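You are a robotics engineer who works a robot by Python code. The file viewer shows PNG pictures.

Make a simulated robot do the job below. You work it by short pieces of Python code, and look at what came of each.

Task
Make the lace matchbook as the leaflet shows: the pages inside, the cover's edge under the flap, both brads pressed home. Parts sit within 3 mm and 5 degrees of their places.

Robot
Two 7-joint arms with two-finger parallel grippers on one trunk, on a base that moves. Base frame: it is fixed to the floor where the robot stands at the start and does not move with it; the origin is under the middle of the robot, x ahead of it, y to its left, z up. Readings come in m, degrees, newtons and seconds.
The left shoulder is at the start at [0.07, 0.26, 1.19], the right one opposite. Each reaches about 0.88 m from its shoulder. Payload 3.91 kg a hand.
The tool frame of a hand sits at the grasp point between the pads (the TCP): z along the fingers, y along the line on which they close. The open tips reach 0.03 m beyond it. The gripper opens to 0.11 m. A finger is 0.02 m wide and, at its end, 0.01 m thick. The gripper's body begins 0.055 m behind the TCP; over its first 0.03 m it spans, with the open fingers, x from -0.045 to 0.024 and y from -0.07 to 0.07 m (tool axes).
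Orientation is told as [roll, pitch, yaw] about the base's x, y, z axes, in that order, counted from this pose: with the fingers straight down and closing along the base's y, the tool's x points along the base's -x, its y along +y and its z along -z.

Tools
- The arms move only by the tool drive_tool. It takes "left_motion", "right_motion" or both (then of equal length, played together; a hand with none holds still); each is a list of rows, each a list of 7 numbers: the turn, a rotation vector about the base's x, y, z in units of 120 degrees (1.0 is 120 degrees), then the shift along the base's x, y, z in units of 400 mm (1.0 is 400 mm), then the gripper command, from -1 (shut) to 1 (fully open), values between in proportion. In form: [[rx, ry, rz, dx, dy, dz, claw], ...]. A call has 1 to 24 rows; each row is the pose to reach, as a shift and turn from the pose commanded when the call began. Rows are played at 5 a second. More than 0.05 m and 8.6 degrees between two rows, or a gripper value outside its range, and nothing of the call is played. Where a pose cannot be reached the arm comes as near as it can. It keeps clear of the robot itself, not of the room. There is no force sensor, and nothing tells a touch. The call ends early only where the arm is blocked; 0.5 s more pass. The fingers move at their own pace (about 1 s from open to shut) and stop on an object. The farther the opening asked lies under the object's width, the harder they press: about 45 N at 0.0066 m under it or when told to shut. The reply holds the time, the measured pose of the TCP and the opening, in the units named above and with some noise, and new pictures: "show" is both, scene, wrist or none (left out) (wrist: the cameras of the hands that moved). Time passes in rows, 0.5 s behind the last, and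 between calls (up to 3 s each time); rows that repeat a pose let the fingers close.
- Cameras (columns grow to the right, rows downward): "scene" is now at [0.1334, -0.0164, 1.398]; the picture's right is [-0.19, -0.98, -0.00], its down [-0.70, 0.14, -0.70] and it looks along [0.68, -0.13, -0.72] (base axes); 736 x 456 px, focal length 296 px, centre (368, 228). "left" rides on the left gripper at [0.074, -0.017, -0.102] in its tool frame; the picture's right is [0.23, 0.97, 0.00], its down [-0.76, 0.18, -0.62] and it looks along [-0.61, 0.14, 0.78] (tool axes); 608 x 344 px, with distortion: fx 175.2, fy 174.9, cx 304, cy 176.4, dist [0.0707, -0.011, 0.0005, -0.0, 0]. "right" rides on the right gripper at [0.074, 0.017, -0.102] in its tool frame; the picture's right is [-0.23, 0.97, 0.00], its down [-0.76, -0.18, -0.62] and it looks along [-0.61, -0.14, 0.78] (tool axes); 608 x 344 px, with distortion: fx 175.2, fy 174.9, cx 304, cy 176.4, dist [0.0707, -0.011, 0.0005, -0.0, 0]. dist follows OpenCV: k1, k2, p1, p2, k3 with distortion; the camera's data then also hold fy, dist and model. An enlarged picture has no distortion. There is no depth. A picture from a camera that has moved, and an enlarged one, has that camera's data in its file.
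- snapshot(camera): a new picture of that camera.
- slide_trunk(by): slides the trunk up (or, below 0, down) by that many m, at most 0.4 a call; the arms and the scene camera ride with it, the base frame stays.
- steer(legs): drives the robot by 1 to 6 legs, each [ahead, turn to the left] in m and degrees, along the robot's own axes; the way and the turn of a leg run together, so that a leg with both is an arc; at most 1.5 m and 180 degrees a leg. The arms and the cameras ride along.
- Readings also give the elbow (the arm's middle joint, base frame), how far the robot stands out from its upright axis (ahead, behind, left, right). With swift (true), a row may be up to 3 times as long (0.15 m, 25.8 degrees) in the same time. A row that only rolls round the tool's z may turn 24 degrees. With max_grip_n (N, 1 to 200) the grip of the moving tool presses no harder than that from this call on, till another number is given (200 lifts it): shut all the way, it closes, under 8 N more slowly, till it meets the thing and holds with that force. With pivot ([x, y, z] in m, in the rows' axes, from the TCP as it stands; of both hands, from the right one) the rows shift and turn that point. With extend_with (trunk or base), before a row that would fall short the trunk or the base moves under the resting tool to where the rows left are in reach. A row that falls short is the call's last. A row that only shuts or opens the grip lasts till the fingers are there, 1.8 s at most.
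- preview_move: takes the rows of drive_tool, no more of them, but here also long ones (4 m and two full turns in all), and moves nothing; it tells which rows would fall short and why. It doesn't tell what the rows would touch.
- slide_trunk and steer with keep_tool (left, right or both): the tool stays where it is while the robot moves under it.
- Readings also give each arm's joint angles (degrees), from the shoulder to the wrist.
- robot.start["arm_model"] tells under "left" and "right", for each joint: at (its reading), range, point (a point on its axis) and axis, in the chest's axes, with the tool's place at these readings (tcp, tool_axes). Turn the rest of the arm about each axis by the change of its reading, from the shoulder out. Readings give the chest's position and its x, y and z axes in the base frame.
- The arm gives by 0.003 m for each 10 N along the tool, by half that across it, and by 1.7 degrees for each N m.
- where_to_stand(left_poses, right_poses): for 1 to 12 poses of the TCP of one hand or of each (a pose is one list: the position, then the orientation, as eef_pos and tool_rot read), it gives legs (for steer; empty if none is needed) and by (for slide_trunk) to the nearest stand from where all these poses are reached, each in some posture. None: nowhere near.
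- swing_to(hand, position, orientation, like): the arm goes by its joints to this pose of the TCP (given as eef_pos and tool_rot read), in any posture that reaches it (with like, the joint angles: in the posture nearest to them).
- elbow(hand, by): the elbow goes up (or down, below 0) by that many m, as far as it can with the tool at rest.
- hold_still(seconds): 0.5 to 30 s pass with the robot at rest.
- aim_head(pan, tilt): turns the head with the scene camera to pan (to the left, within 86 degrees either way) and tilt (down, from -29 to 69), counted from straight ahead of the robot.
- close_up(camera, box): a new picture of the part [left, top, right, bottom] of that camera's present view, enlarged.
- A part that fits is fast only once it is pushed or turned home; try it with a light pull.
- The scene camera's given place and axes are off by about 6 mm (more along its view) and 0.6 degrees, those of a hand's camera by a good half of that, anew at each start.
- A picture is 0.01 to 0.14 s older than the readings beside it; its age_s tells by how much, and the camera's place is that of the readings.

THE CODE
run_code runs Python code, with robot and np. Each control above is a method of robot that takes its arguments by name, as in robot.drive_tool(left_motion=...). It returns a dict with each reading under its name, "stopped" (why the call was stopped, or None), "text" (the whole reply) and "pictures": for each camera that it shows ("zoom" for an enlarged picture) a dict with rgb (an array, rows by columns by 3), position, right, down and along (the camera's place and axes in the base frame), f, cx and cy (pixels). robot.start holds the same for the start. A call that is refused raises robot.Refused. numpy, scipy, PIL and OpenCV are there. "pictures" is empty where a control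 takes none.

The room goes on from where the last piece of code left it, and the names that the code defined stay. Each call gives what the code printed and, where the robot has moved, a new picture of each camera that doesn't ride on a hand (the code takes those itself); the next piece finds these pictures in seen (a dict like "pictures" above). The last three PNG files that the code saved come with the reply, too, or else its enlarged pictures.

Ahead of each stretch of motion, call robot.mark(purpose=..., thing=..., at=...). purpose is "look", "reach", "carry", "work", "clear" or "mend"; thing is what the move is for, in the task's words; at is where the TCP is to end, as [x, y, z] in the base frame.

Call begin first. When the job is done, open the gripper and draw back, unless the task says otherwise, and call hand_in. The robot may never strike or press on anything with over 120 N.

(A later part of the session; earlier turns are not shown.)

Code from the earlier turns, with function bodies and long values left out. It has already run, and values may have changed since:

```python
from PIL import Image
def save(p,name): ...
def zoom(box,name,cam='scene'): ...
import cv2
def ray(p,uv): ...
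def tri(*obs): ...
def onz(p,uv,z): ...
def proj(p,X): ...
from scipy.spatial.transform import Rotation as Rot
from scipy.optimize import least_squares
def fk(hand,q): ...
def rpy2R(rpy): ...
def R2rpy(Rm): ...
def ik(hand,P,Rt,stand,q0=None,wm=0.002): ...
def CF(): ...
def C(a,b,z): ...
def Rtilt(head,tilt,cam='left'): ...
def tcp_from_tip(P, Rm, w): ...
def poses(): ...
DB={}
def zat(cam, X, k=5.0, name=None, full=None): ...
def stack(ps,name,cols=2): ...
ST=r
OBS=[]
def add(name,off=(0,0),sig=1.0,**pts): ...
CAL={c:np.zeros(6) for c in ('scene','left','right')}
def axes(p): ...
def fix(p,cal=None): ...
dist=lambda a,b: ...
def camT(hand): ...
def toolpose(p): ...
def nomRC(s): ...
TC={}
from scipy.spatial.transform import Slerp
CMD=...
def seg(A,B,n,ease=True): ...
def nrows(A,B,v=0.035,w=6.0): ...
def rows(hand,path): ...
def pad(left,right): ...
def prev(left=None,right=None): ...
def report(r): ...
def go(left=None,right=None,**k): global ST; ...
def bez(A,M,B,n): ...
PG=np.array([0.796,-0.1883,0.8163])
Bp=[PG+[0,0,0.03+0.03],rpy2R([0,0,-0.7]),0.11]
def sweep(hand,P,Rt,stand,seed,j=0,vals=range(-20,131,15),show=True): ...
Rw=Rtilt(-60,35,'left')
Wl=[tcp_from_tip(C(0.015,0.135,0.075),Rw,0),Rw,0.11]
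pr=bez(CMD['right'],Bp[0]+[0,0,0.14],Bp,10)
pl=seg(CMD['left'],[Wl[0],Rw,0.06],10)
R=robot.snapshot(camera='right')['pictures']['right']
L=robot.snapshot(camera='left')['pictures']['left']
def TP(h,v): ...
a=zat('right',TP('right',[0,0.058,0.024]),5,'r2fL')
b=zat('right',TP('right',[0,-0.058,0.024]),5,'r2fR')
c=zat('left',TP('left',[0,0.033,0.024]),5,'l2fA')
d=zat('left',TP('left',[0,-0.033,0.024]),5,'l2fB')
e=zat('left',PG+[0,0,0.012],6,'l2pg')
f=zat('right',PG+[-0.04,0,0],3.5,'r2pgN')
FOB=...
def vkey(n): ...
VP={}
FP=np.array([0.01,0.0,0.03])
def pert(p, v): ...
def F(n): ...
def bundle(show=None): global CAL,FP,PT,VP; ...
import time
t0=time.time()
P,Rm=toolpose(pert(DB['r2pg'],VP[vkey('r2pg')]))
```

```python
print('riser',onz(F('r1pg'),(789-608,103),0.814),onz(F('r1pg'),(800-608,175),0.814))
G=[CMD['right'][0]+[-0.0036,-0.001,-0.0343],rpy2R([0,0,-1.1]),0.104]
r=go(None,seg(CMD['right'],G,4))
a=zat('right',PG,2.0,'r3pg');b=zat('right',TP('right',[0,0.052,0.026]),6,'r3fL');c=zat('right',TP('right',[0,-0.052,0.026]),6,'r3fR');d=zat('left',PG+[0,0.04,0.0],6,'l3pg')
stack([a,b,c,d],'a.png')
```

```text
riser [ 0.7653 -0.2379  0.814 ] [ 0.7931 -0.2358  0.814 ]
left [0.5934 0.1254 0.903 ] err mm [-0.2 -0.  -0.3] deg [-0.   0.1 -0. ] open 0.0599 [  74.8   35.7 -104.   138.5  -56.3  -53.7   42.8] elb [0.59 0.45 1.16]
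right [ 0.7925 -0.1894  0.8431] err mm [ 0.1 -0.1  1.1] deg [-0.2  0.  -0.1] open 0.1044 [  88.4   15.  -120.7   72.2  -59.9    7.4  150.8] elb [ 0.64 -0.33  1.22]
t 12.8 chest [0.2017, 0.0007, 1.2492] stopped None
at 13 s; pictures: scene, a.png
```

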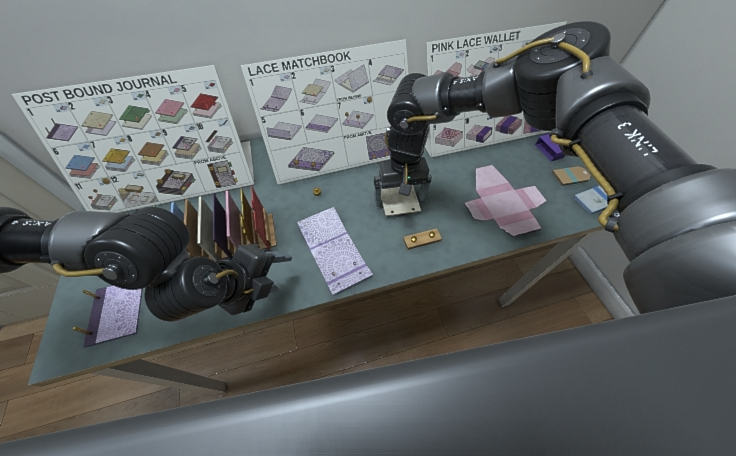

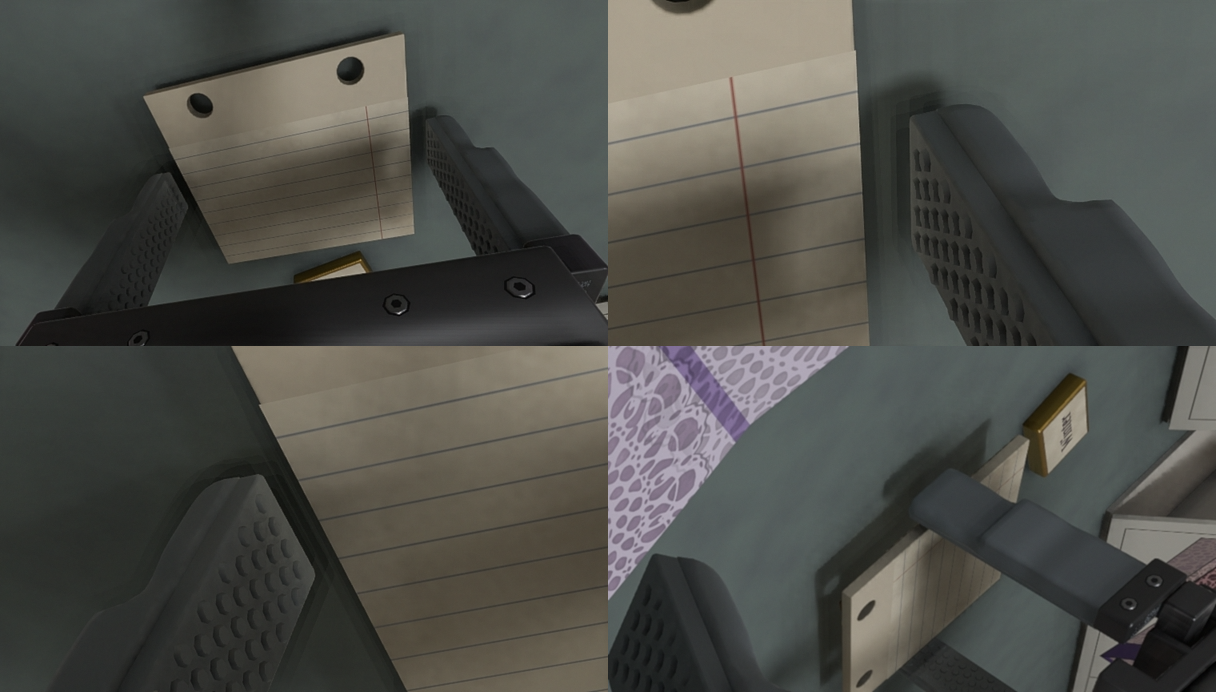

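```python
add('r3pg',pgNR=(143.5,96.5),pgNL=(404.5,34),pgFL=(414,234),pgFR=(228,264),pgHR=(200,105),pgHL=(350,70.5))
add('l3pg',(608,346),pgNL=(849.5,595),pgHL=(867,610),pgHR=(865,679),pgFL=(1029,440))
FOB+=[('r3fL','right','r3fL',1,1,.1044,(911-608,116)),('r3fL','right','r3fL',-1,1,.1044,(911-608,243)),('r3fR','right','r3fR',1,-1,.1044,(264,475-346)),('r3fR','right','r3fR',-1,-1,.1044,(316,576-346))]
bundle(show=['pgHL','pgHR','postL','postR','ros1'])
def hp(n): return toolpose(pert(DB[n],VP.get(vkey(n),np.zeros(6))))
P,Rm=hp('r3pg');print(P,R2rpy(Rm))
for n in ('pgNL','pgNR','pgFL','pgFR','pgHL','pgHR'):print(n,Rm.T@(PT[n]-P))
print('thick',tri((F('l3pg'),(843-608,589-346)),(F('r3pg'),(403,31))))
```

```text
rms 0.5888422244870044 [('s2pg', 'hNL', array([0.6, 3.6]))] fing [ 4.  -0.5  3.6 -2.7 -2.5  0.6 -2.5  1.8  0.7 -0.4 -0.2  0.1 -0.6  0.3
  0.4  0.8  1.1 -0.8 -4.3  1.1 -2.8  1.1  2.3 -2.   4.1 -1. ]
scene [ 2.9  2.  -1.9] [0.02 0.15 0.18] sd [1.9 1.8 1.6]
left [-4.4 -1.3  0.1] [ 0.06 -0.28  0.07] sd [0.3 0.7 1.1]
right [ 2.4 -2.  -3.2] [-0.1   0.33 -0.24] sd [0.4 0.7 0.9]
FP [0.0097 0.001  0.0289] [0.0001 0.0002 0.001 ] view pert rms [0.0003 0.0003 0.0003 0.0003 0.0009 0.0004]
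pgHL [ 0.7574 -0.1597  0.8182] [0.4 0.4 1. ]
pgHR [ 0.7563 -0.2155  0.8184] [0.5 0.4 1. ]
postL [0.6185 0.0124 0.8041] [0.4 0.4 1. ]
postR [ 0.6357 -0.0408  0.8045] [0.4 0.4 1. ]
ros1 [ 0.6388 -0.0136  0.8001] [0.4 0.4 1. ]
[ 0.7927 -0.1879  0.8426] [-0.1592 -0.074  -1.1398]
pgNL [0.0434 0.0464 0.0256]
pgNR [ 0.0435 -0.047   0.0248]
pgFL [-0.0458  0.0467  0.0243]
pgFR [-0.0458 -0.0473  0.0246]
pgHL [0.0359 0.0276 0.0243]
pgHR [ 0.0359 -0.0282  0.0243]
thick (array([ 0.7504, -0.1403,  0.8135]), [0.1, 0.1])
at 13 s; pictures: none, as the robot has not moved
```

```python
G=[CMD['right'][0].copy(),CMD['right'][1],0.0]
r=go(None,[G],max_grip_n=20)
assert 0.088<r['right_opening']<0.097
O=np.array([0.6271,-0.0142,0.799]);TH=17.95
PP=[np.r_[C(0.0359,0,0)[:2],0.8435],rpy2R([0,0,TH]),0.0]
robot.mark(purpose='carry',thing='pages',at=[PP[0][0],PP[0][1],0.829])
def bez3(A,M1,M2,B,n,e=0.5,rs=(0.1,0.9)):
    out=[];sl=Slerp([0,1],Rot.from_matrix([A[1],B[1]]))
    for i in range(1,n+1):
        s=i/n;s=(1-e)*s+e*(0.5-0.5*np.cos(np.pi*s))
        u=float(np.clip((s-rs[0])/(rs[1]-rs[0]),0,1))
        out.append([(1-s)**3*A[0]+3*s*(1-s)**2*np.array(M1)+3*s*s*(1-s)*np.array(M2)+s**3*B[0],sl(u).as_matrix(),A[2]+(B[2]-A[2])*u])
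    return out
pr=bez3(G,G[0]+[0,0,0.065],PP[0]+[0,0,0.06],PP,14)
prev(None,pr)
r=go(None,pr)
a=zat('right',C(0.02,0,0.01),2.0,'r4pg');b=zat('right',C(0.0,0,0.01),3.5,'r4h');c=zat('left',C(0.0,0,0.008),6,'l4h');d=zat('left',C(0.04,0,0.008),3,'l4pg')
stack([a,b,c,d],'a.png')
```

```text
left [0.5934 0.1254 0.9029] err mm [-0.2 -0.  -0.4] deg [-0.   0.1 -0. ] open 0.0599 [  74.8   35.7 -104.   138.5  -56.3  -53.7   42.8] elb [0.59 0.45 1.16]
right [ 0.7924 -0.1904  0.843 ] err mm [ 0.  -1.1  1. ] deg [ 0.1 -0.1 -0.1] open 0.0929 [  88.4   15.4 -120.5   72.7  -59.7    7.3  150.7] elb [ 0.64 -0.33  1.22]
t 13.9 chest [0.2018, 0.0007, 1.2492] stopped None
every row is in reach
left [0.5932 0.1253 0.9027] err mm [-0.4 -0.1 -0.6] deg [-0.   0.1 -0. ] open 0.0599 [  73.6   36.1 -104.   137.7  -54.6  -54.1   40.3] elb [0.58 0.46 1.16]
right [ 0.6605 -0.0051  0.8454] err mm [-0.8 -2.   1.9] deg [-0.   0.1 -0.3] open 0.0929 [  84.8   -2.5 -113.8   87.9  -66.3   -4.1  162.8] elb [ 0.64 -0.21  1.21]
t 17.2 chest [0.2018, 0.0004, 1.2535] stopped None
at 17 s; pictures: scene, a.png
```

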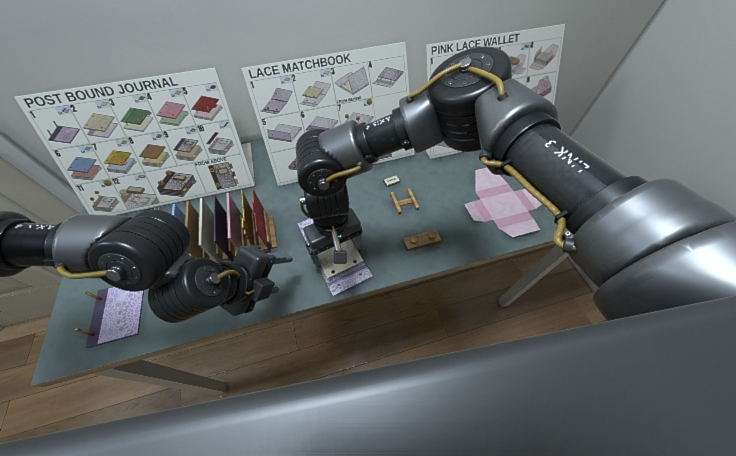

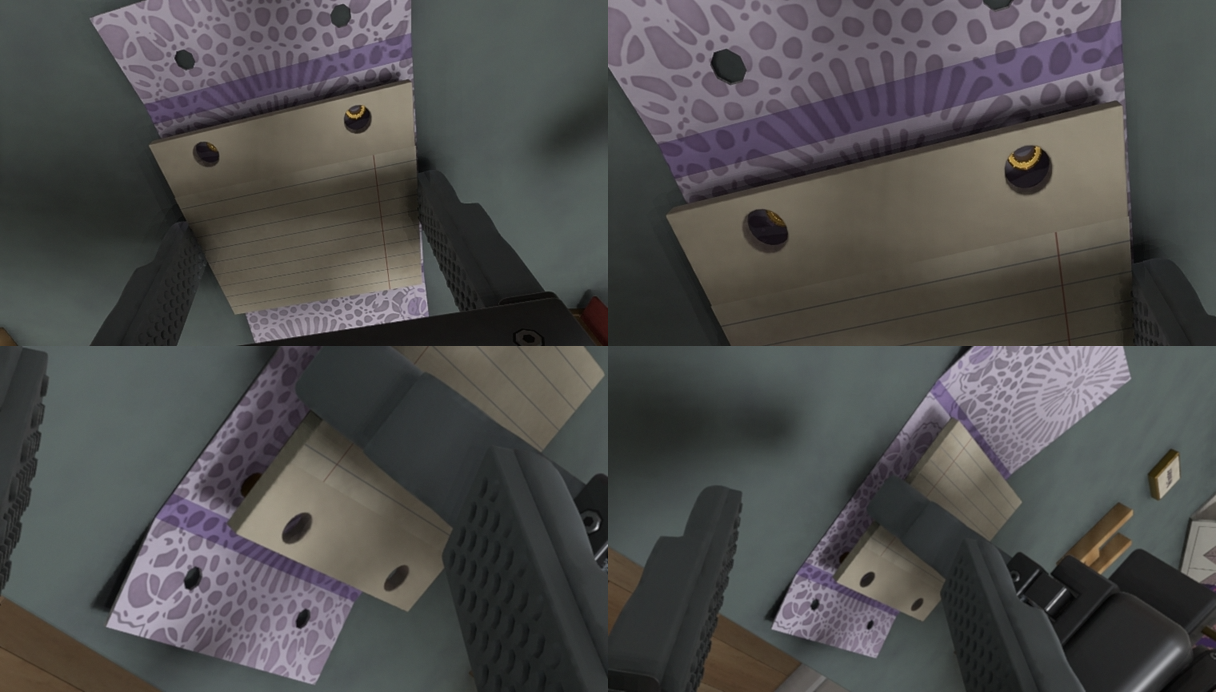

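```python
FOB=FOB[:9]
add('r4pg',holeR=(184.5,59.5),holeL=(341,15.5),flapR=(90.5,17.5),p4HR=(206.5,154),p4HL=(357.5,119),p4NR=(150,148),p4NL=(412,84.5),p4FR=(235,314.5))
add('r4h',(608,0),holeR=(728.5,66.5),p4HR=(766.5,230.5),p4HL=(1028.5,169),p4NR=(669,215),p4NL=(1121,107.5))
add('l4h',(0,346),holeL=(192.5,578),holeR=(303,619),flapL=(107,626),flapR=(315,685),p4HL=(297,528),p4HR=(397,578),p4NL=(236,532),p4NR=(408,611),p4FR=(604,378))
add('l4pg',(608,346),covR=(1131,379),ros2=(1076,380),p4FR=(1022,501))
bundle(show=['p4HL','p4HR','p4NL','p4NR','p4FR','postL','postR','ros1','holeL','holeR'])
P,Rm=hp('r4pg');print(P,R2rpy(Rm))
print((PT['postL']-PT['p4HL'])*1000,(PT['postR']-PT['p4HR'])*1000)
def draw(n,circles,scale=2,pts=()):
    p=F(n) if isinstance(n,str) else n;im=cv2.resize(p['rgb'],None,fx=scale,fy=scale,interpolation=cv2.INTER_CUBIC)
    for c,rad,col in circles:
        uv=np.array([proj(p,c+rad*np.array([np.cos(t),np.sin(t),0])) for t in np.linspace(0,2*np.pi,40)])
        cv2.polylines(im,[np.round(((uv+0.5)*scale-0.5)*16).astype(np.int32)],True,col,1,cv2.LINE_AA,4)
    for X in pts:
        u=np.round((proj(p,X)+0.5)*scale-0.5).astype(int);cv2.drawMarker(im,tuple(u.tolist()),(255,0,0),cv2.MARKER_CROSS,9,1)
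    return im
cs=[(PT[k],rad,(0,255,0)) for k in('postL','postR') for rad in (0.0042,0.0022)]+[(PT[k],0.005,(255,0,0)) for k in('p4HL','p4HR')]
stack([draw('r4h',cs),draw('l1card',cs)],'a.png',1)
```

```text
rms 0.6159840138141035 [('s2pg', 'hNL', array([0.6, 3.6])), ('r4pg', 'p4NR', array([ 0.5, -2.5])), ('l4pg', 'p4FR', array([-0.3,  2.4]))] fing [ 0.5  0.3  0.3 -1.8 -0.5 -0.2 -0.6  1.2 -0.3 -1.  -1.4  0.2  0.9  0.3
  0.4 -0.1  0.8 -1.5]
scene [ 2.3  2.1 -1.6] [0.   0.2  0.15] sd [1.8 1.8 1.5]
left [-4.4 -1.8  1. ] [ 0.05 -0.29  0.09] sd [0.3 0.7 1. ]
right [ 2.7 -2.3 -3.6] [-0.13  0.27 -0.31] sd [0.4 0.6 0.9]
FP [0.0098 0.0006 0.0295] [0.0001 0.0002 0.0009] view pert rms [0.0003 0.0003 0.0003 0.0003 0.0008 0.0004]
holeL [0.5903 0.0034 0.8031] [0.4 0.4 0.9]
holeR [ 0.6076 -0.0498  0.8033] [0.4 0.4 0.9]
p4FR [ 0.7178 -0.0342  0.8201] [0.6 0.7 1. ]
p4HL [0.6179 0.0122 0.8195] [0.4 0.4 0.9]
p4HR [ 0.635  -0.041   0.8196] [0.4 0.4 1. ]
p4NL [0.6053 0.0278 0.8194] [0.4 0.4 0.9]
p4NR [ 0.6335 -0.0609  0.8198] [0.4 0.5 1. ]
postL [0.6184 0.0124 0.8037] [0.4 0.4 0.9]
postR [ 0.6356 -0.0408  0.8041] [0.4 0.4 0.9]
ros1 [ 0.6386 -0.0136  0.7997] [0.4 0.4 0.9]
[ 0.6612 -0.0032  0.8454] [-0.1268  0.2237 17.6531]
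[  0.5156   0.1864 -15.7831] [  0.5478   0.189  -15.4785]
at 17 s; pictures: a.png
```

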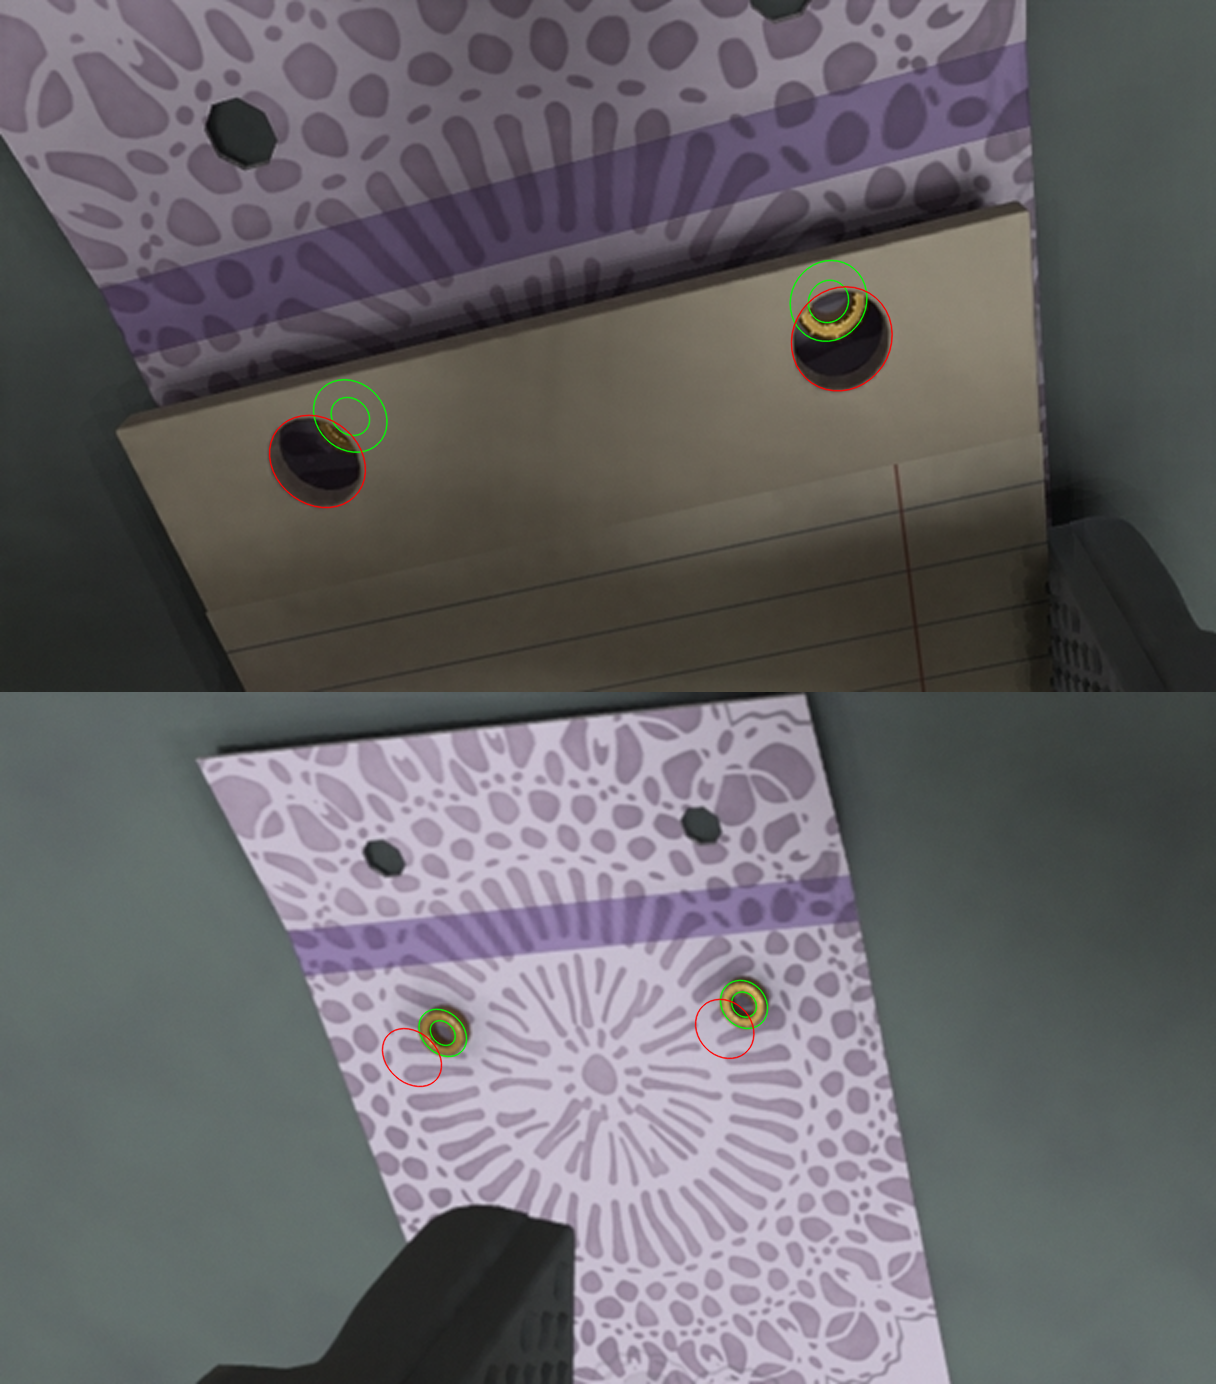

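```python
B=[CMD['right'][0]+[0.0005,0.0002,-0.0098],CMD['right'][1],0.0]
r=go(None,seg(CMD['right'],B,3))
b=zat('right',C(0.0,0,0.006),3.5,'r5h');c=zat('left',C(0.0,0,0.006),6,'l5h')
dz=np.array([0.0005,0.0002,-0.0098])
cs=[(PT[k],rad,(0,255,0)) for k in('postL','postR') for rad in (0.0042,0.0022)]+[(PT[k]+dz,0.005,(255,0,0)) for k in('p4HL','p4HR')]
stack([draw('r5h',cs,pts=[PT['holeR'],PT['holeL']]),draw('l5h',cs,pts=[PT['holeR'],PT['holeL']])],'a.png',1)
```

```text
left [0.5937 0.1252 0.9029] err mm [ 0.1 -0.2 -0.4] deg [-0.   0.1 -0. ] open 0.0599 [  73.7   36.1 -104.   137.8  -54.7  -54.    40.4] elb [0.58 0.46 1.16]
right [ 0.6621 -0.0039  0.835 ] err mm [ 0.3 -1.   1.3] deg [-0.1  0.2 -0.3] open 0.0929 [  83.7   -2.8 -114.5   86.4  -65.6   -4.5  161.7] elb [ 0.64 -0.21  1.2 ]
t 18.1 chest [0.2011, -0.001, 1.2528] stopped None
at 18 s; pictures: scene, a.png
```

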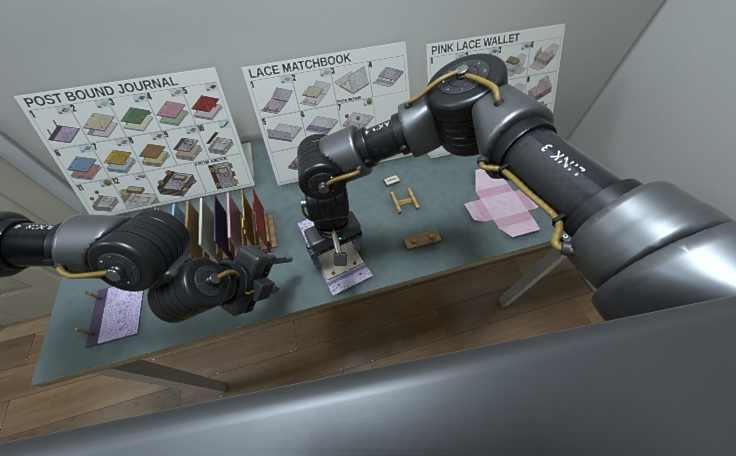

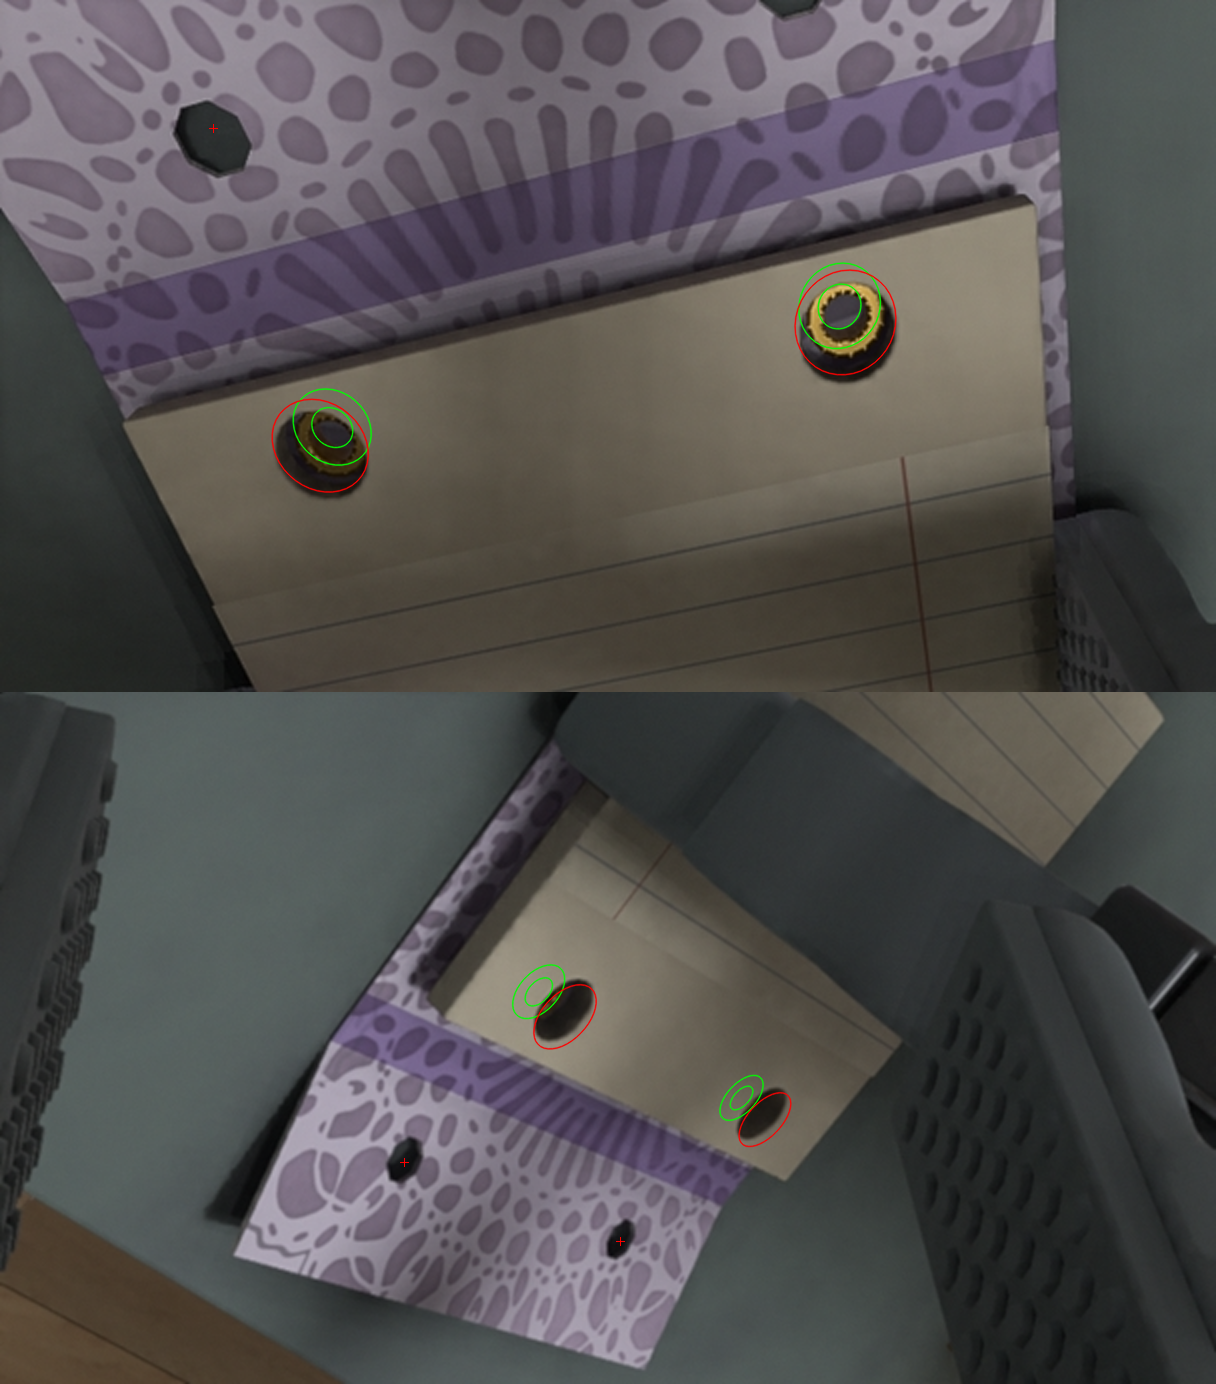

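```python
B=[CMD['right'][0]+[-0.0001,0.0002,-0.0052],CMD['right'][1],0.0]
r=go(None,seg(CMD['right'],B,3))
b=zat('right',C(0.0,0,0.006),3.5,'r6h');c=zat('left',C(0.0,0,0.006),6,'l6h');a=zat('right',C(0.02,0,0.01),2.0,'r6pg');d=zat('left',C(0.06,0,0.008),3.5,'l6pg')
stack([a,b,c,d],'a.png')
```

```text
left [0.5933 0.1252 0.9031] err mm [-0.3 -0.2 -0.2] deg [-0.1 -0.1 -0. ] open 0.0599 [  73.7   36.1 -104.   137.8  -54.7  -54.    40.4] elb [0.58 0.46 1.16]
right [ 0.6613 -0.0025  0.8316] err mm [-0.4  0.2  3.1] deg [ 0.   0.  -0.3] open 0.0929 [  83.4   -2.9 -114.6   86.1  -65.4   -4.9  161.6] elb [ 0.64 -0.21  1.2 ]
t 18.9 chest [0.2006, -0.0008, 1.2529] stopped None
at 19 s; pictures: scene, a.png
```

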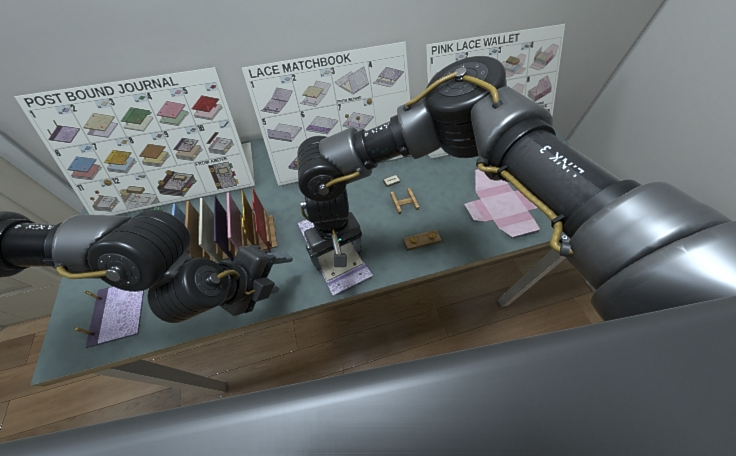

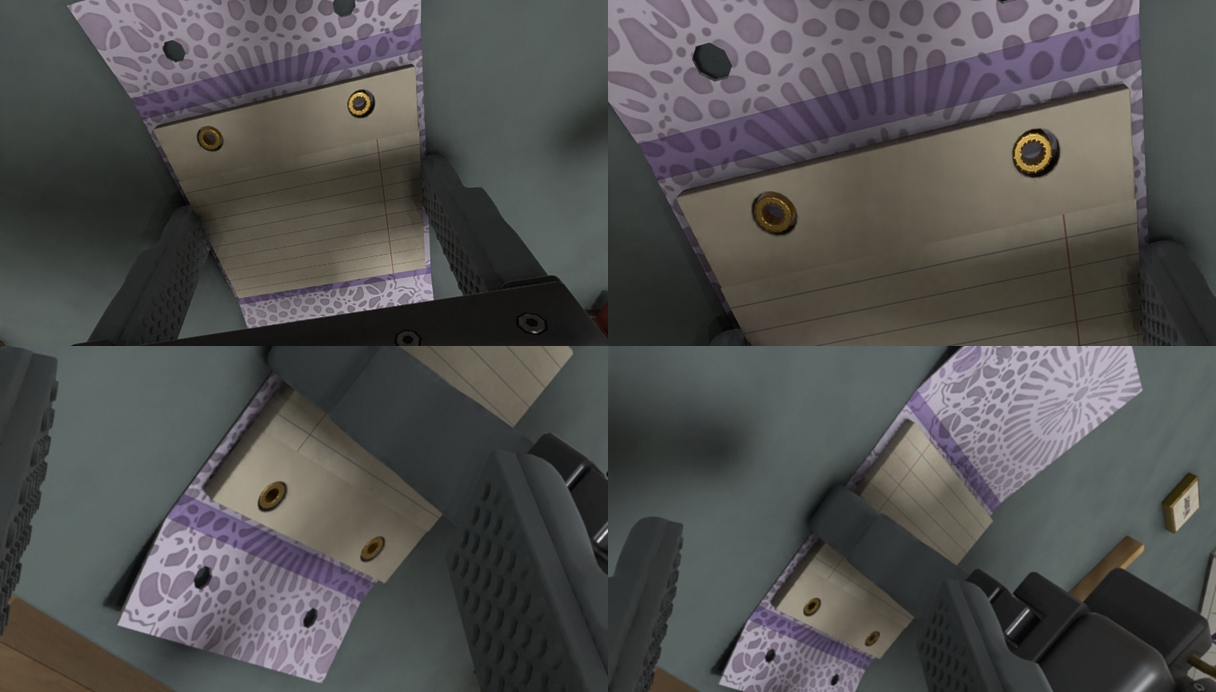

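```python
print([ (n,hp(n)[0]) for n in ('r5h','r6h','l5h','l6h')])
O=np.array([0.6270,-0.0142,0.7997]);TH=17.95
def toC(X): return (CF().T@(np.array(X)-O)*1000).round(1)
for n,uv,z in [('s1 far L',(240,216),.801),('s1 near L',(245,229),.7997),('s1 far R',(424,136),.801),('s1 near R',(429,147),.7997),('s2 in L',(324,389),.7997),('s2 out L',(331,402),.801),('s2 in R',(519,294),.7997),('s2 out R',(526,307),.801)]:
    print(n,toC(onz(F('s2card'),uv,z)))
for n in ('covL','covR','flapL','flapR','holeL','holeR','ros2'):print(n,toC(PT[n]))
print('s1 near L',toC(tri((F('l2cov'),(817-608,884-692)),(F('s2card'),(245,229)))[0]),'far',toC(tri((F('l2cov'),(826-608,873-692)),(F('s2card'),(240,216)))[0]))
print('s2 in L',toC(tri((F('l2fA'),(76,493-346)),(F('s2card'),(324,389)))[0]),'out',toC(tri((F('l2fA'),(64,511-346)),(F('s2card'),(331,402)))[0]))
s=zat('scene',[0.78,-0.17,0.8],4,'s6');Image.fromarray(s['rgb']).save('a.png')
```

```text
[('r5h', array([ 0.6625, -0.0026,  0.836 ])), ('r6h', array([ 0.6616, -0.0018,  0.831 ])), ('l5h', array([0.5939, 0.1266, 0.9024])), ('l6h', array([0.5935, 0.1266, 0.9025]))]
s1 far L [90.6 50.5  1.3]
s1 near L [83.4 51.   0. ]
s1 far R [ 89.6 -50.1   1.3]
s1 near R [ 83.2 -49.7   0. ]
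s2 in L [-11.8  50.9   0. ]
s2 out L [-19.7  50.7   1.3]
s2 in R [-11.7 -51.1   0. ]
s2 out R [-19.9 -50.5   1.3]
covL [163.8  51.5  20.6]
covR [164.5 -50.1  20.9]
flapL [-47.7  50.9   8.3]
flapR [-47.6 -50.6   8.7]
holeL [-29.5  28.    3.4]
holeR [-29.4 -27.9   3.6]
ros2 [141.2 -20.2  13.9]
s1 near L [84.8 50.7 -0.3] far [91.2 50.4  0.5]
s2 in L [-11.8  50.9  -0.1] out [-18.7  50.5  -0.3]
at 19 s; pictures: a.png
```

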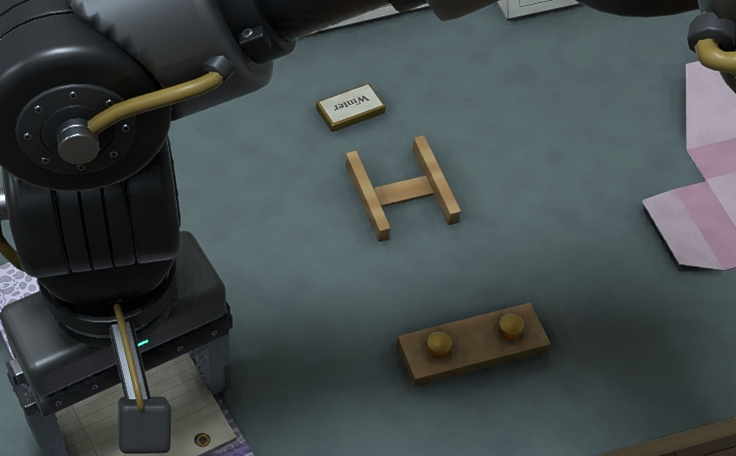

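```python
from scipy.spatial import cKDTree
from scipy.interpolate import CubicSpline, PchipInterpolator
def boxpts(x,y,z,st=0.006):
    g=[np.linspace(a,b,max(2,int(np.ceil((b-a)/st))+1)) for a,b in (x,y,z)]
    P=np.stack(np.meshgrid(*g,indexing='ij'),-1);m=np.zeros(P.shape[:3],bool);m[[0,-1]]=1;m[:,[0,-1]]=1;m[:,:,[0,-1]]=1
    return P[m]
def handpts(h,pose,parts=False):
    P,Rm,w=pose;c=TC[h][1];hw=max(0.06,w/2+0.016)
    B=dict(f1=boxpts((-.01,.01),(w/2,w/2+.01),(0,.03),.004),f2=boxpts((-.01,.01),(-w/2-.01,-w/2),(0,.03),.004),
      f1b=boxpts((-.013,.013),(w/2,w/2+.015),(-.055,0)),f2b=boxpts((-.013,.013),(-w/2-.015,-w/2),(-.055,0)),
      rail=boxpts((-.045,.024),(-hw,hw),(-.085,-.055)),hous=boxpts((-.045,.04),(-.065,.065),(-.135,-.085)),cam=boxpts((.055,.1),(c-.022,c+.022),(-.135,-.088)),wr=boxpts((-.05,.05),(-.05,.05),(-.3,-.135),.01))
    if parts: return {k:P+v@Rm.T for k,v in B.items()}
    return P+np.vstack(list(B.values()))@Rm.T
def clear(pl,pr):
    n=max(len(pl),len(pr));out=[]
    for i in range(n):
        A=handpts('left',pl[min(i,len(pl)-1)]);B=handpts('right',pr[min(i,len(pr)-1)])
        out.append((round(cKDTree(A).query(B)[0].min()*1000),round((A[:,2].min()-O[2])*1000),round((B[:,2].min()-O[2])*1000)))
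    print('gap, left low, right low:',out)
def Cm(a,b,z): return C(a/1000,b/1000,z/1000)
def tipR(a,b,z,t,w,h=90):
    Rm=Rtilt(h,t);return [Cm(a,b,z)-Rm@np.array([0,-(w/2+0.01),0.03]),Rm,w]
def tipL(a,b,z,h,t,w):
    Rm=Rtilt(h,t);return [Cm(a,b,z+1.7)-Rm@np.array([0,-(w/2+0.01),0.03]),Rm,w]
def spl(keys,ts,n=None):
    f=PchipInterpolator(ts,np.array(keys,float));return [f(i) for i in range(1,int(ts[-1])+1)]
cur=CMD['right'];t0=toC(cur[0]+cur[1]@np.array([0,-(0.104/2+0.01),0.03]));print(t0)
a0,b0,z0=t0
prA=[[cur[0],cur[1],0.104]]*2+[tipR(*k) for k in spl([[a0,b0,z0,0,.104],[a0+1,b0-2,22,2,.104],[80,-75,38,20,.085],[140,-74,22,42,.062],[160,-66,2.5,50,.06]],[0,2,5,9,13])]
HL=tipL(20,22,2.0,-60,46,0.0);HU=tipL(18,28,22,-60,46,0.0)
plA=[list(CMD['left'])]*6+bez3(CMD['left'],CMD['left'][0]*0.5+HU[0]*0.5+[0,0,0.01],HU[0]+[0,0,0.012],HL,10,e=1.0,rs=(0,0.75))
clear(plA,prA);prev(plA,prA)
arc=[[160,-66,2.5],[160,-50,2.0],[157,-41,10],[148,-38,26],[131,-38,42],[109,-38,52],[87,-36,54],[69,-33,47]]
prB=[tipR(*k,50,.06) for k in spl(arc,[0,2,4,6,8,10,12,14])]
clear([HL],prB)
st=(0.2015,0,0,1.253);q=ST['right_joint angles']
for P in (prA[8],prA[-1],prB[6],prB[-1]):
    q,e,er,pts=ik('right',P[0],P[1],st,q);print(q.round(0),round(e,1),pts[3].round(2))
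print(ik('left',HL[0],HL[1],st,ST['left_joint angles'])[:3])
```

```text
[ 36.5 -61.8  -1.2]
gap, left low, right low: [(27, 56, -1), (27, 56, -1), (28, 56, 12), (32, 56, 22), (44, 56, 29), (64, 56, 36), (84, 55, 38), (92, 53, 36), (99, 50, 32), (106, 44, 27), (111, 38, 22), (116, 31, 17), (122, 22, 13), (125, 13, 8), (125, 6, 2), (126, 4, 2)]
every row is in reach
gap, left low, right low: [(123, 4, 2), (122, 4, 2), (121, 4, 5), (121, 4, 10), (118, 4, 17), (111, 4, 26), (102, 4, 34), (93, 4, 42), (82, 4, 48), (72, 4, 52), (61, 4, 53), (52, 4, 54), (43, 4, 52), (36, 4, 47)]
[ 77.  16. -95.  73. -58.  16. 130.] 0.0 [ 0.63 -0.33  1.17]
[  72.    7. -100.   41.  -51.   45.  114.] 0.0 [ 0.63 -0.28  1.13]
[ 72.  13. -91.  58. -53.  33. 120.] 0.0 [ 0.63 -0.32  1.14]
[ 67.  24. -84.  83. -53.  20. 129.] 0.0 [ 0.6  -0.39  1.12]
(array([ 21.6766,  25.4627, -60.4533, 117.485 , -21.6874, -60.0111,
       -37.4978]), np.float64(0.0009687152039575353), np.float64(0.0001842805337581993))
at 19 s; pictures: scene
```

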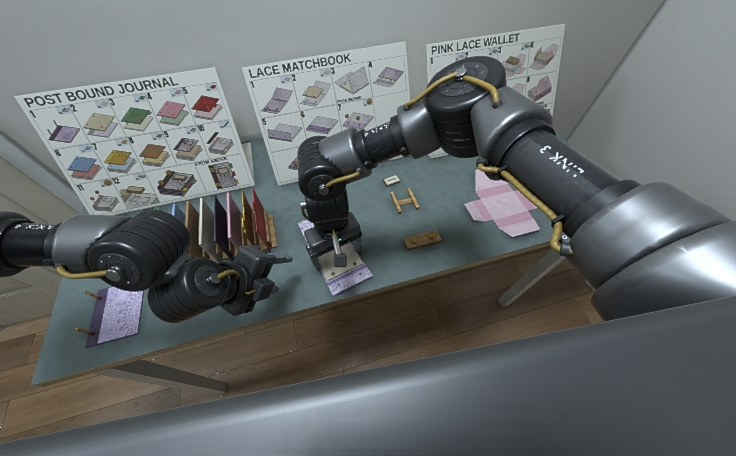

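```python
robot.mark(purpose='clear',thing='pages',at=prA[3][0].tolist())
r=go(None,prA[1:2])
assert r['right_opening']>0.1
robot.mark(purpose='reach',thing='cover',at=prA[-1][0].tolist())
r=go(plA[2:],prA[2:])
a=zat('right',Cm(150,-50,10),2.5,'r7');b=zat('left',Cm(30,10,5),2.5,'l7');c=zat('left',Cm(160,-55,8),6,'l7b');d=zat('right',Cm(20,20,5),4,'r7b')
stack([a,b,c,d],'a.png');s=zat('scene',Cm(70,0,0),3.5,'s7');save(s,'b.png')
```

```text
left [0.5932 0.1255 0.9029] err mm [-0.4  0.1 -0.4] deg [-0.1 -0.1 -0. ] open 0.0599 [  73.7   36.1 -104.   137.7  -54.7  -54.    40.4] elb [0.58 0.46 1.16]
right [ 0.6611 -0.0025  0.8313] err mm [-0.6  0.2  2.8] deg [-0.2 -0.1 -0.1] open 0.104 [  83.4   -3.  -114.7   86.1  -65.5   -5.1  161.7] elb [ 0.65 -0.21  1.2 ]
t 19.5 chest [0.2013, 0.0009, 1.2533] stopped None
left [0.6298 0.0233 0.8326] err mm [1.4 0.6 1.2] deg [-0.3 -0.   0.1] open 0.0 [ 48.4  29.9 -95.7 118.6  -8.5 -58.7 -16.4] elb [0.53 0.42 1.02]
right [ 0.7982 -0.0254  0.8511] err mm [-0.5 -0.3 -1. ] deg [-0.1 -0.  -0. ] open 0.0602 [  74.7    9.3 -107.5   46.7  -40.1   47.   123.7] elb [ 0.63 -0.29  1.14]
t 22.7 chest [0.2012, -0.0006, 1.249] stopped None
at 23 s; pictures: scene, a.png, b.png
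```

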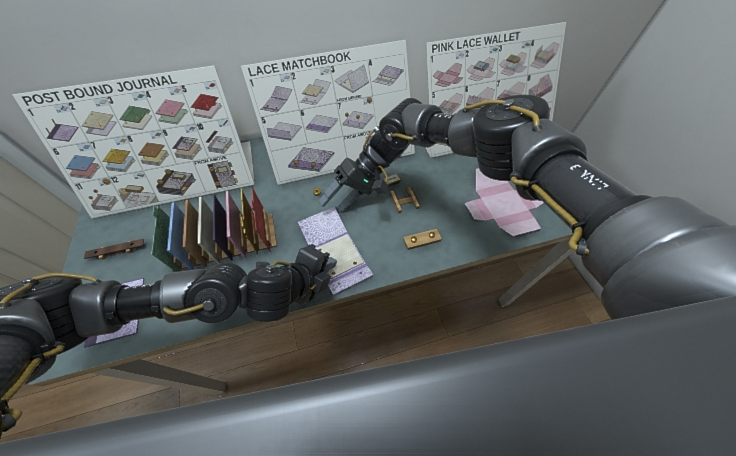

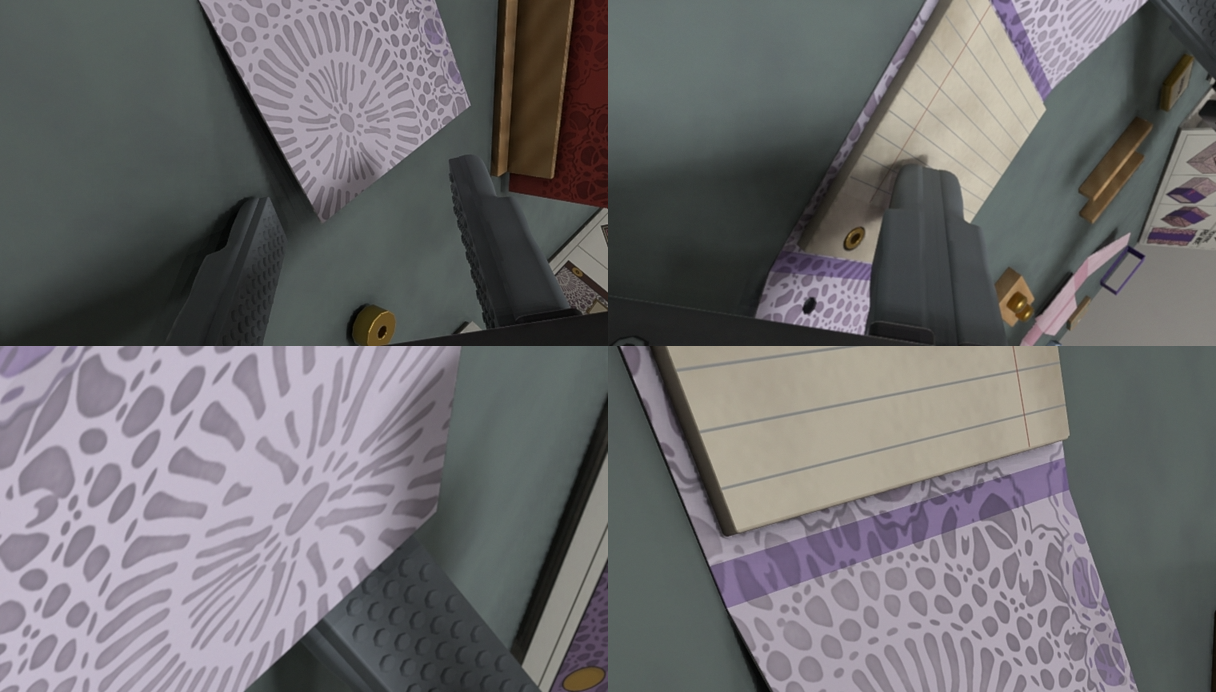

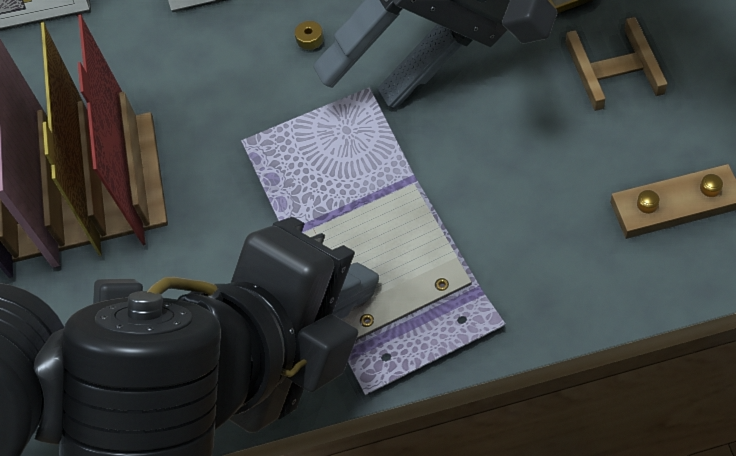

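```python
p=F('s7');im=p['rgb'].copy()
cols=dict(cam=(255,0,0),rail=(0,255,0),hous=(0,128,255),f1=(255,255,0),f2=(255,255,0))
for h in ('left','right'):
    for k,v in handpts(h,CMD[h],True).items():
        if k in cols:
            uv=np.array([proj(p,x) for x in v]).astype(np.float32);cv2.polylines(im,[cv2.convexHull(uv).astype(np.int32)],True,cols[k],1)
Image.fromarray(im).save('a.png')
print('covR',toC(tri((F('r7'),(322,222)),(F('l7b'),(437,510-346)),(F('s7'),(369,88)))[0]),'covL',toC(tri((F('r7'),(470,105)),(F('s7'),(242,141)))[0]))
P,Rm=hp('r7');print('pad tip corners',toC(P+Rm@[0.01,-0.03,0.03]),toC(P+Rm@[-0.01,-0.03,0.03]),'outer',toC(P+Rm@[0.01,-0.04,0.03]))
print('posts',toC(onz(F('s7'),(367,320),0.804)),toC(onz(F('s7'),(442,284),0.804)))
```

```text
covR [164.1 -51.6  21.6] covL [164.3  49.8  21.3]
pad tip corners [150.8 -60.   10.4] [170.8 -60.   10.4] outer [150.8 -66.5   2.7]
posts [ 0.4 27.1  4.3] [  0.4 -29.1   4.3]
at 23 s; pictures: a.png
```

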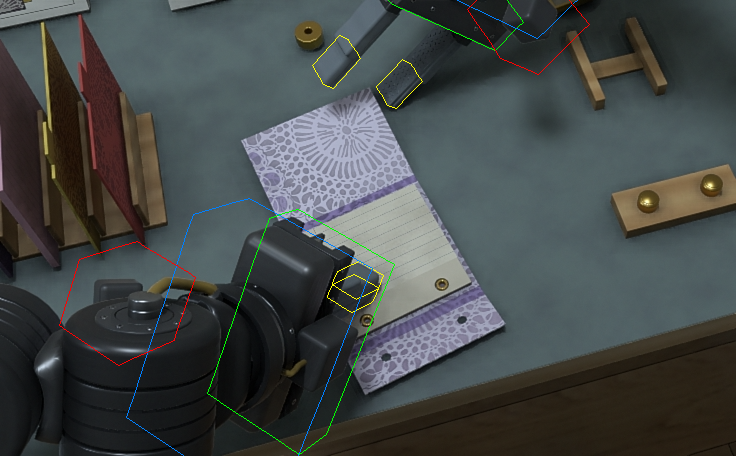

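```python
robot.mark(purpose='work',thing='cover',at=prB[-1][0].tolist())
r=go(None,prB)
a=zat('right',Cm(70,-20,40),1.6,'r8');b=zat('left',Cm(70,10,25),1.8,'l8')
stack([a,b],'a.png');s=zat('scene',Cm(70,0,0),3.5,'s8');save(s,'b.png')
```

```text
left [0.6296 0.0236 0.8326] err mm [1.2 0.9 1.2] deg [-0.3 -0.   0.1] open 0.0 [ 48.3  29.9 -95.8 118.5  -8.2 -58.7 -16.7] elb [0.53 0.42 1.02]
right [ 0.7004 -0.023   0.8971] err mm [-1.6 -1.3  0.5] deg [-0.1 -0.  -0.1] open 0.0602 [ 73.2  25.1 -95.7  86.2 -42.1  23.  134.9] elb [ 0.61 -0.4   1.14]
t 26.0 chest [0.2016, 0.0006, 1.2498] stopped None
at 26 s; pictures: scene, a.png, b.png
```

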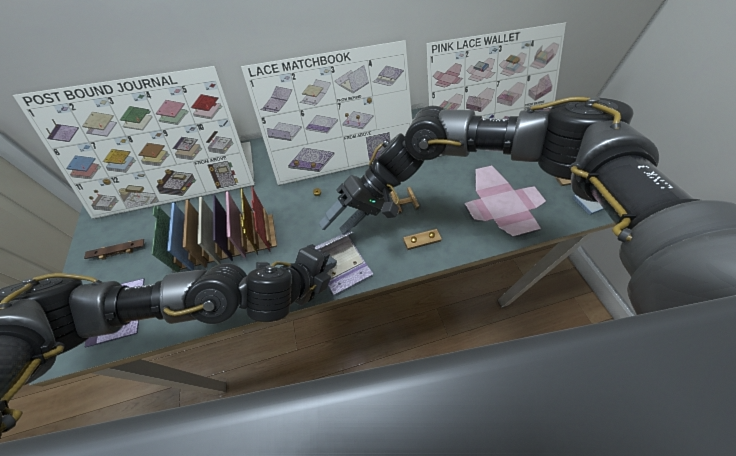

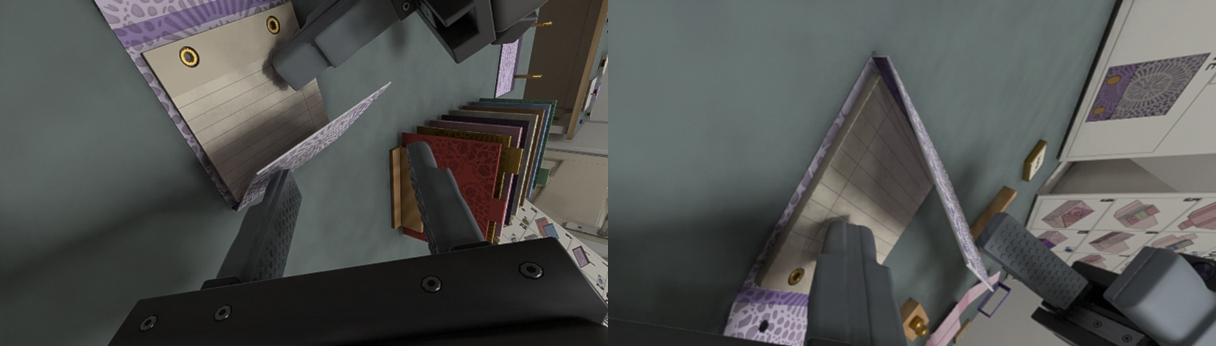

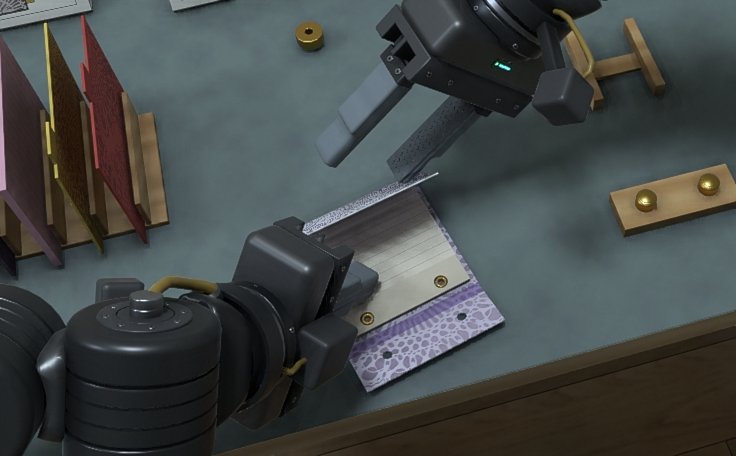

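```python
pl_=tri((F('r8'),(273,24)),(F('l8'),(796-608,277)),(F('s8'),(367,318)));pr_=tri((F('r8'),(188,57)),(F('s8'),(441,281)))
print(toC(pl_[0]),pl_[1],toC(pr_[0]),pr_[1])
print('cov corners',toC(tri((F('r8'),(257,174)),(F('s8'),(438,173)),(F('l8'),(992-608,290)))[0]))
print('spine L',toC(onz(F('l8'),(871-608,57),0.7997)),'flap',toC(onz(F('s8'),(371,390),0.8082)),toC(onz(F('s8'),(503,321),0.8082)))
for a_,b_ in (((367,320),(442,284)),):print('before',toC(onz(F('s7'),a_,0.804)),toC(onz(F('s7'),b_,0.804)),toC(onz(F('s7'),(368,393),0.8082)),toC(onz(F('s7'),(505,324),0.8082)))
```

```text
[-0.3 27.5  5.6] [0.2, 0.2, 0.3] [  1.2 -29.    5.4] [0.2, 0.2]
cov corners [ 44.1 -50.7  67.5]
spine L [83.8 51.   0. ] flap [-48.3  46.3   8.5] [-46.4 -51.6   8.5]
before [ 0.4 27.1  4.3] [  0.4 -29.1   4.3] [-47.8  48.1   8.5] [-47.4 -51.7   8.5]
at 26 s; pictures: none, as the robot has not moved
```

```python
O=Cm(0.4,-0.7,0);TH=19.3
def untipR(P): return toC(P[0]+P[1]@np.array([0,-(P[2]/2+0.01),0.03]))
print(untipR(CMD['right']),untipR(CMD['left']))
a0,b0,z0=untipR(CMD['right'])
keys=[[a0,b0,z0,50,.06],[65,-31,42,49,.03],[63,-29,39,48,.012],[58,-25,28,46,0],[55,-21,15,45,0],[55,-20,3.2,45,0]]
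prC=[tipR(*k) for k in spl(keys,[0,2,5,8,10,13])]
la,lb,lz=untipR(CMD['left']);lz-=1.7
kl=[[la,lb,lz,-61.3,46,0],[la-6,lb+6,16,-60,45,0],[-22,36,26,-48,40,.015],[-55,34,18,-35,35,.03],[-66,30,4,-30,33,.03],[-66,30,0.5,-30,33,.03]]
plC=[list(CMD['left'])]*2+[tipL(*k) for k in spl(kl,[0,2,4,7,10,11])]
clear(plC,prC)
def plate(th,h=(84,6.3),Lg=76.5,sgn=1):
    return np.array([Cm(h[0]+sgn*r*np.cos(np.radians(th)),b,h[1]+r*np.sin(np.radians(th))) for r in np.linspace(0,Lg,25) for b in np.linspace(-51,51,30)])
for pl_,pr_ in zip(plC,prC):
    a,b,z=untipR(pr_);th=np.degrees(np.arctan2(z-6.3,a-10-84))%360
    print(round(th),round(cKDTree(handpts('left',pl_)).query(plate(th+3))[0].min()*1000),end=' | ')
print();prev(plC,prC)
st=(0.2015,0,0,1.25);sweep('left',plC[-1][0],plC[-1][1],st,ST['left_joint angles'],vals=range(25,66,10))
```

```text
[ 67.8 -33.9  47. ] [20.1 22.2  3.7]
gap, left low, right low: [(47, 4, 44), (54, 4, 42), (51, 11, 41), (50, 18, 40), (51, 24, 39), (59, 28, 37), (63, 26, 33), (67, 23, 28), (61, 20, 22), (56, 15, 15), (53, 10, 10), (52, 6, 6), (52, 2, 3)]
126 16 | 129 12 | 131 8 | 132 8 | 133 18 | 137 23 | 142 26 | 149 29 | 158 32 | 167 38 | 174 42 | 180 45 | 185 47 | 
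left hand would fall short: row 9, 10, 11, 12, 13 (row 9: the arm would meet the robot's body; short by 0.005 m and 2.0 degrees; the last pose is in reach with the trunk moved by 0.05 m; with extend_with the robot looks for a place from which the rows are in reach)
     [  25.   11.  -75.  120.  -14. -102.  -11.] margin 13.0 elb [0.44 0.31 0.91]
     [  35.   13.  -91.  120.   11. -102.  -18.] margin 13.0 elb [0.49 0.31 0.94]
     [  45.   11. -107.  120.   35. -103.  -26.] margin 12.0 elb [0.53 0.3  0.98]
     [  55.    5. -123.  119.   60. -105.  -33.] margin 10.0 elb [0.57 0.27 1.02]
at 26 s; pictures: scene
```

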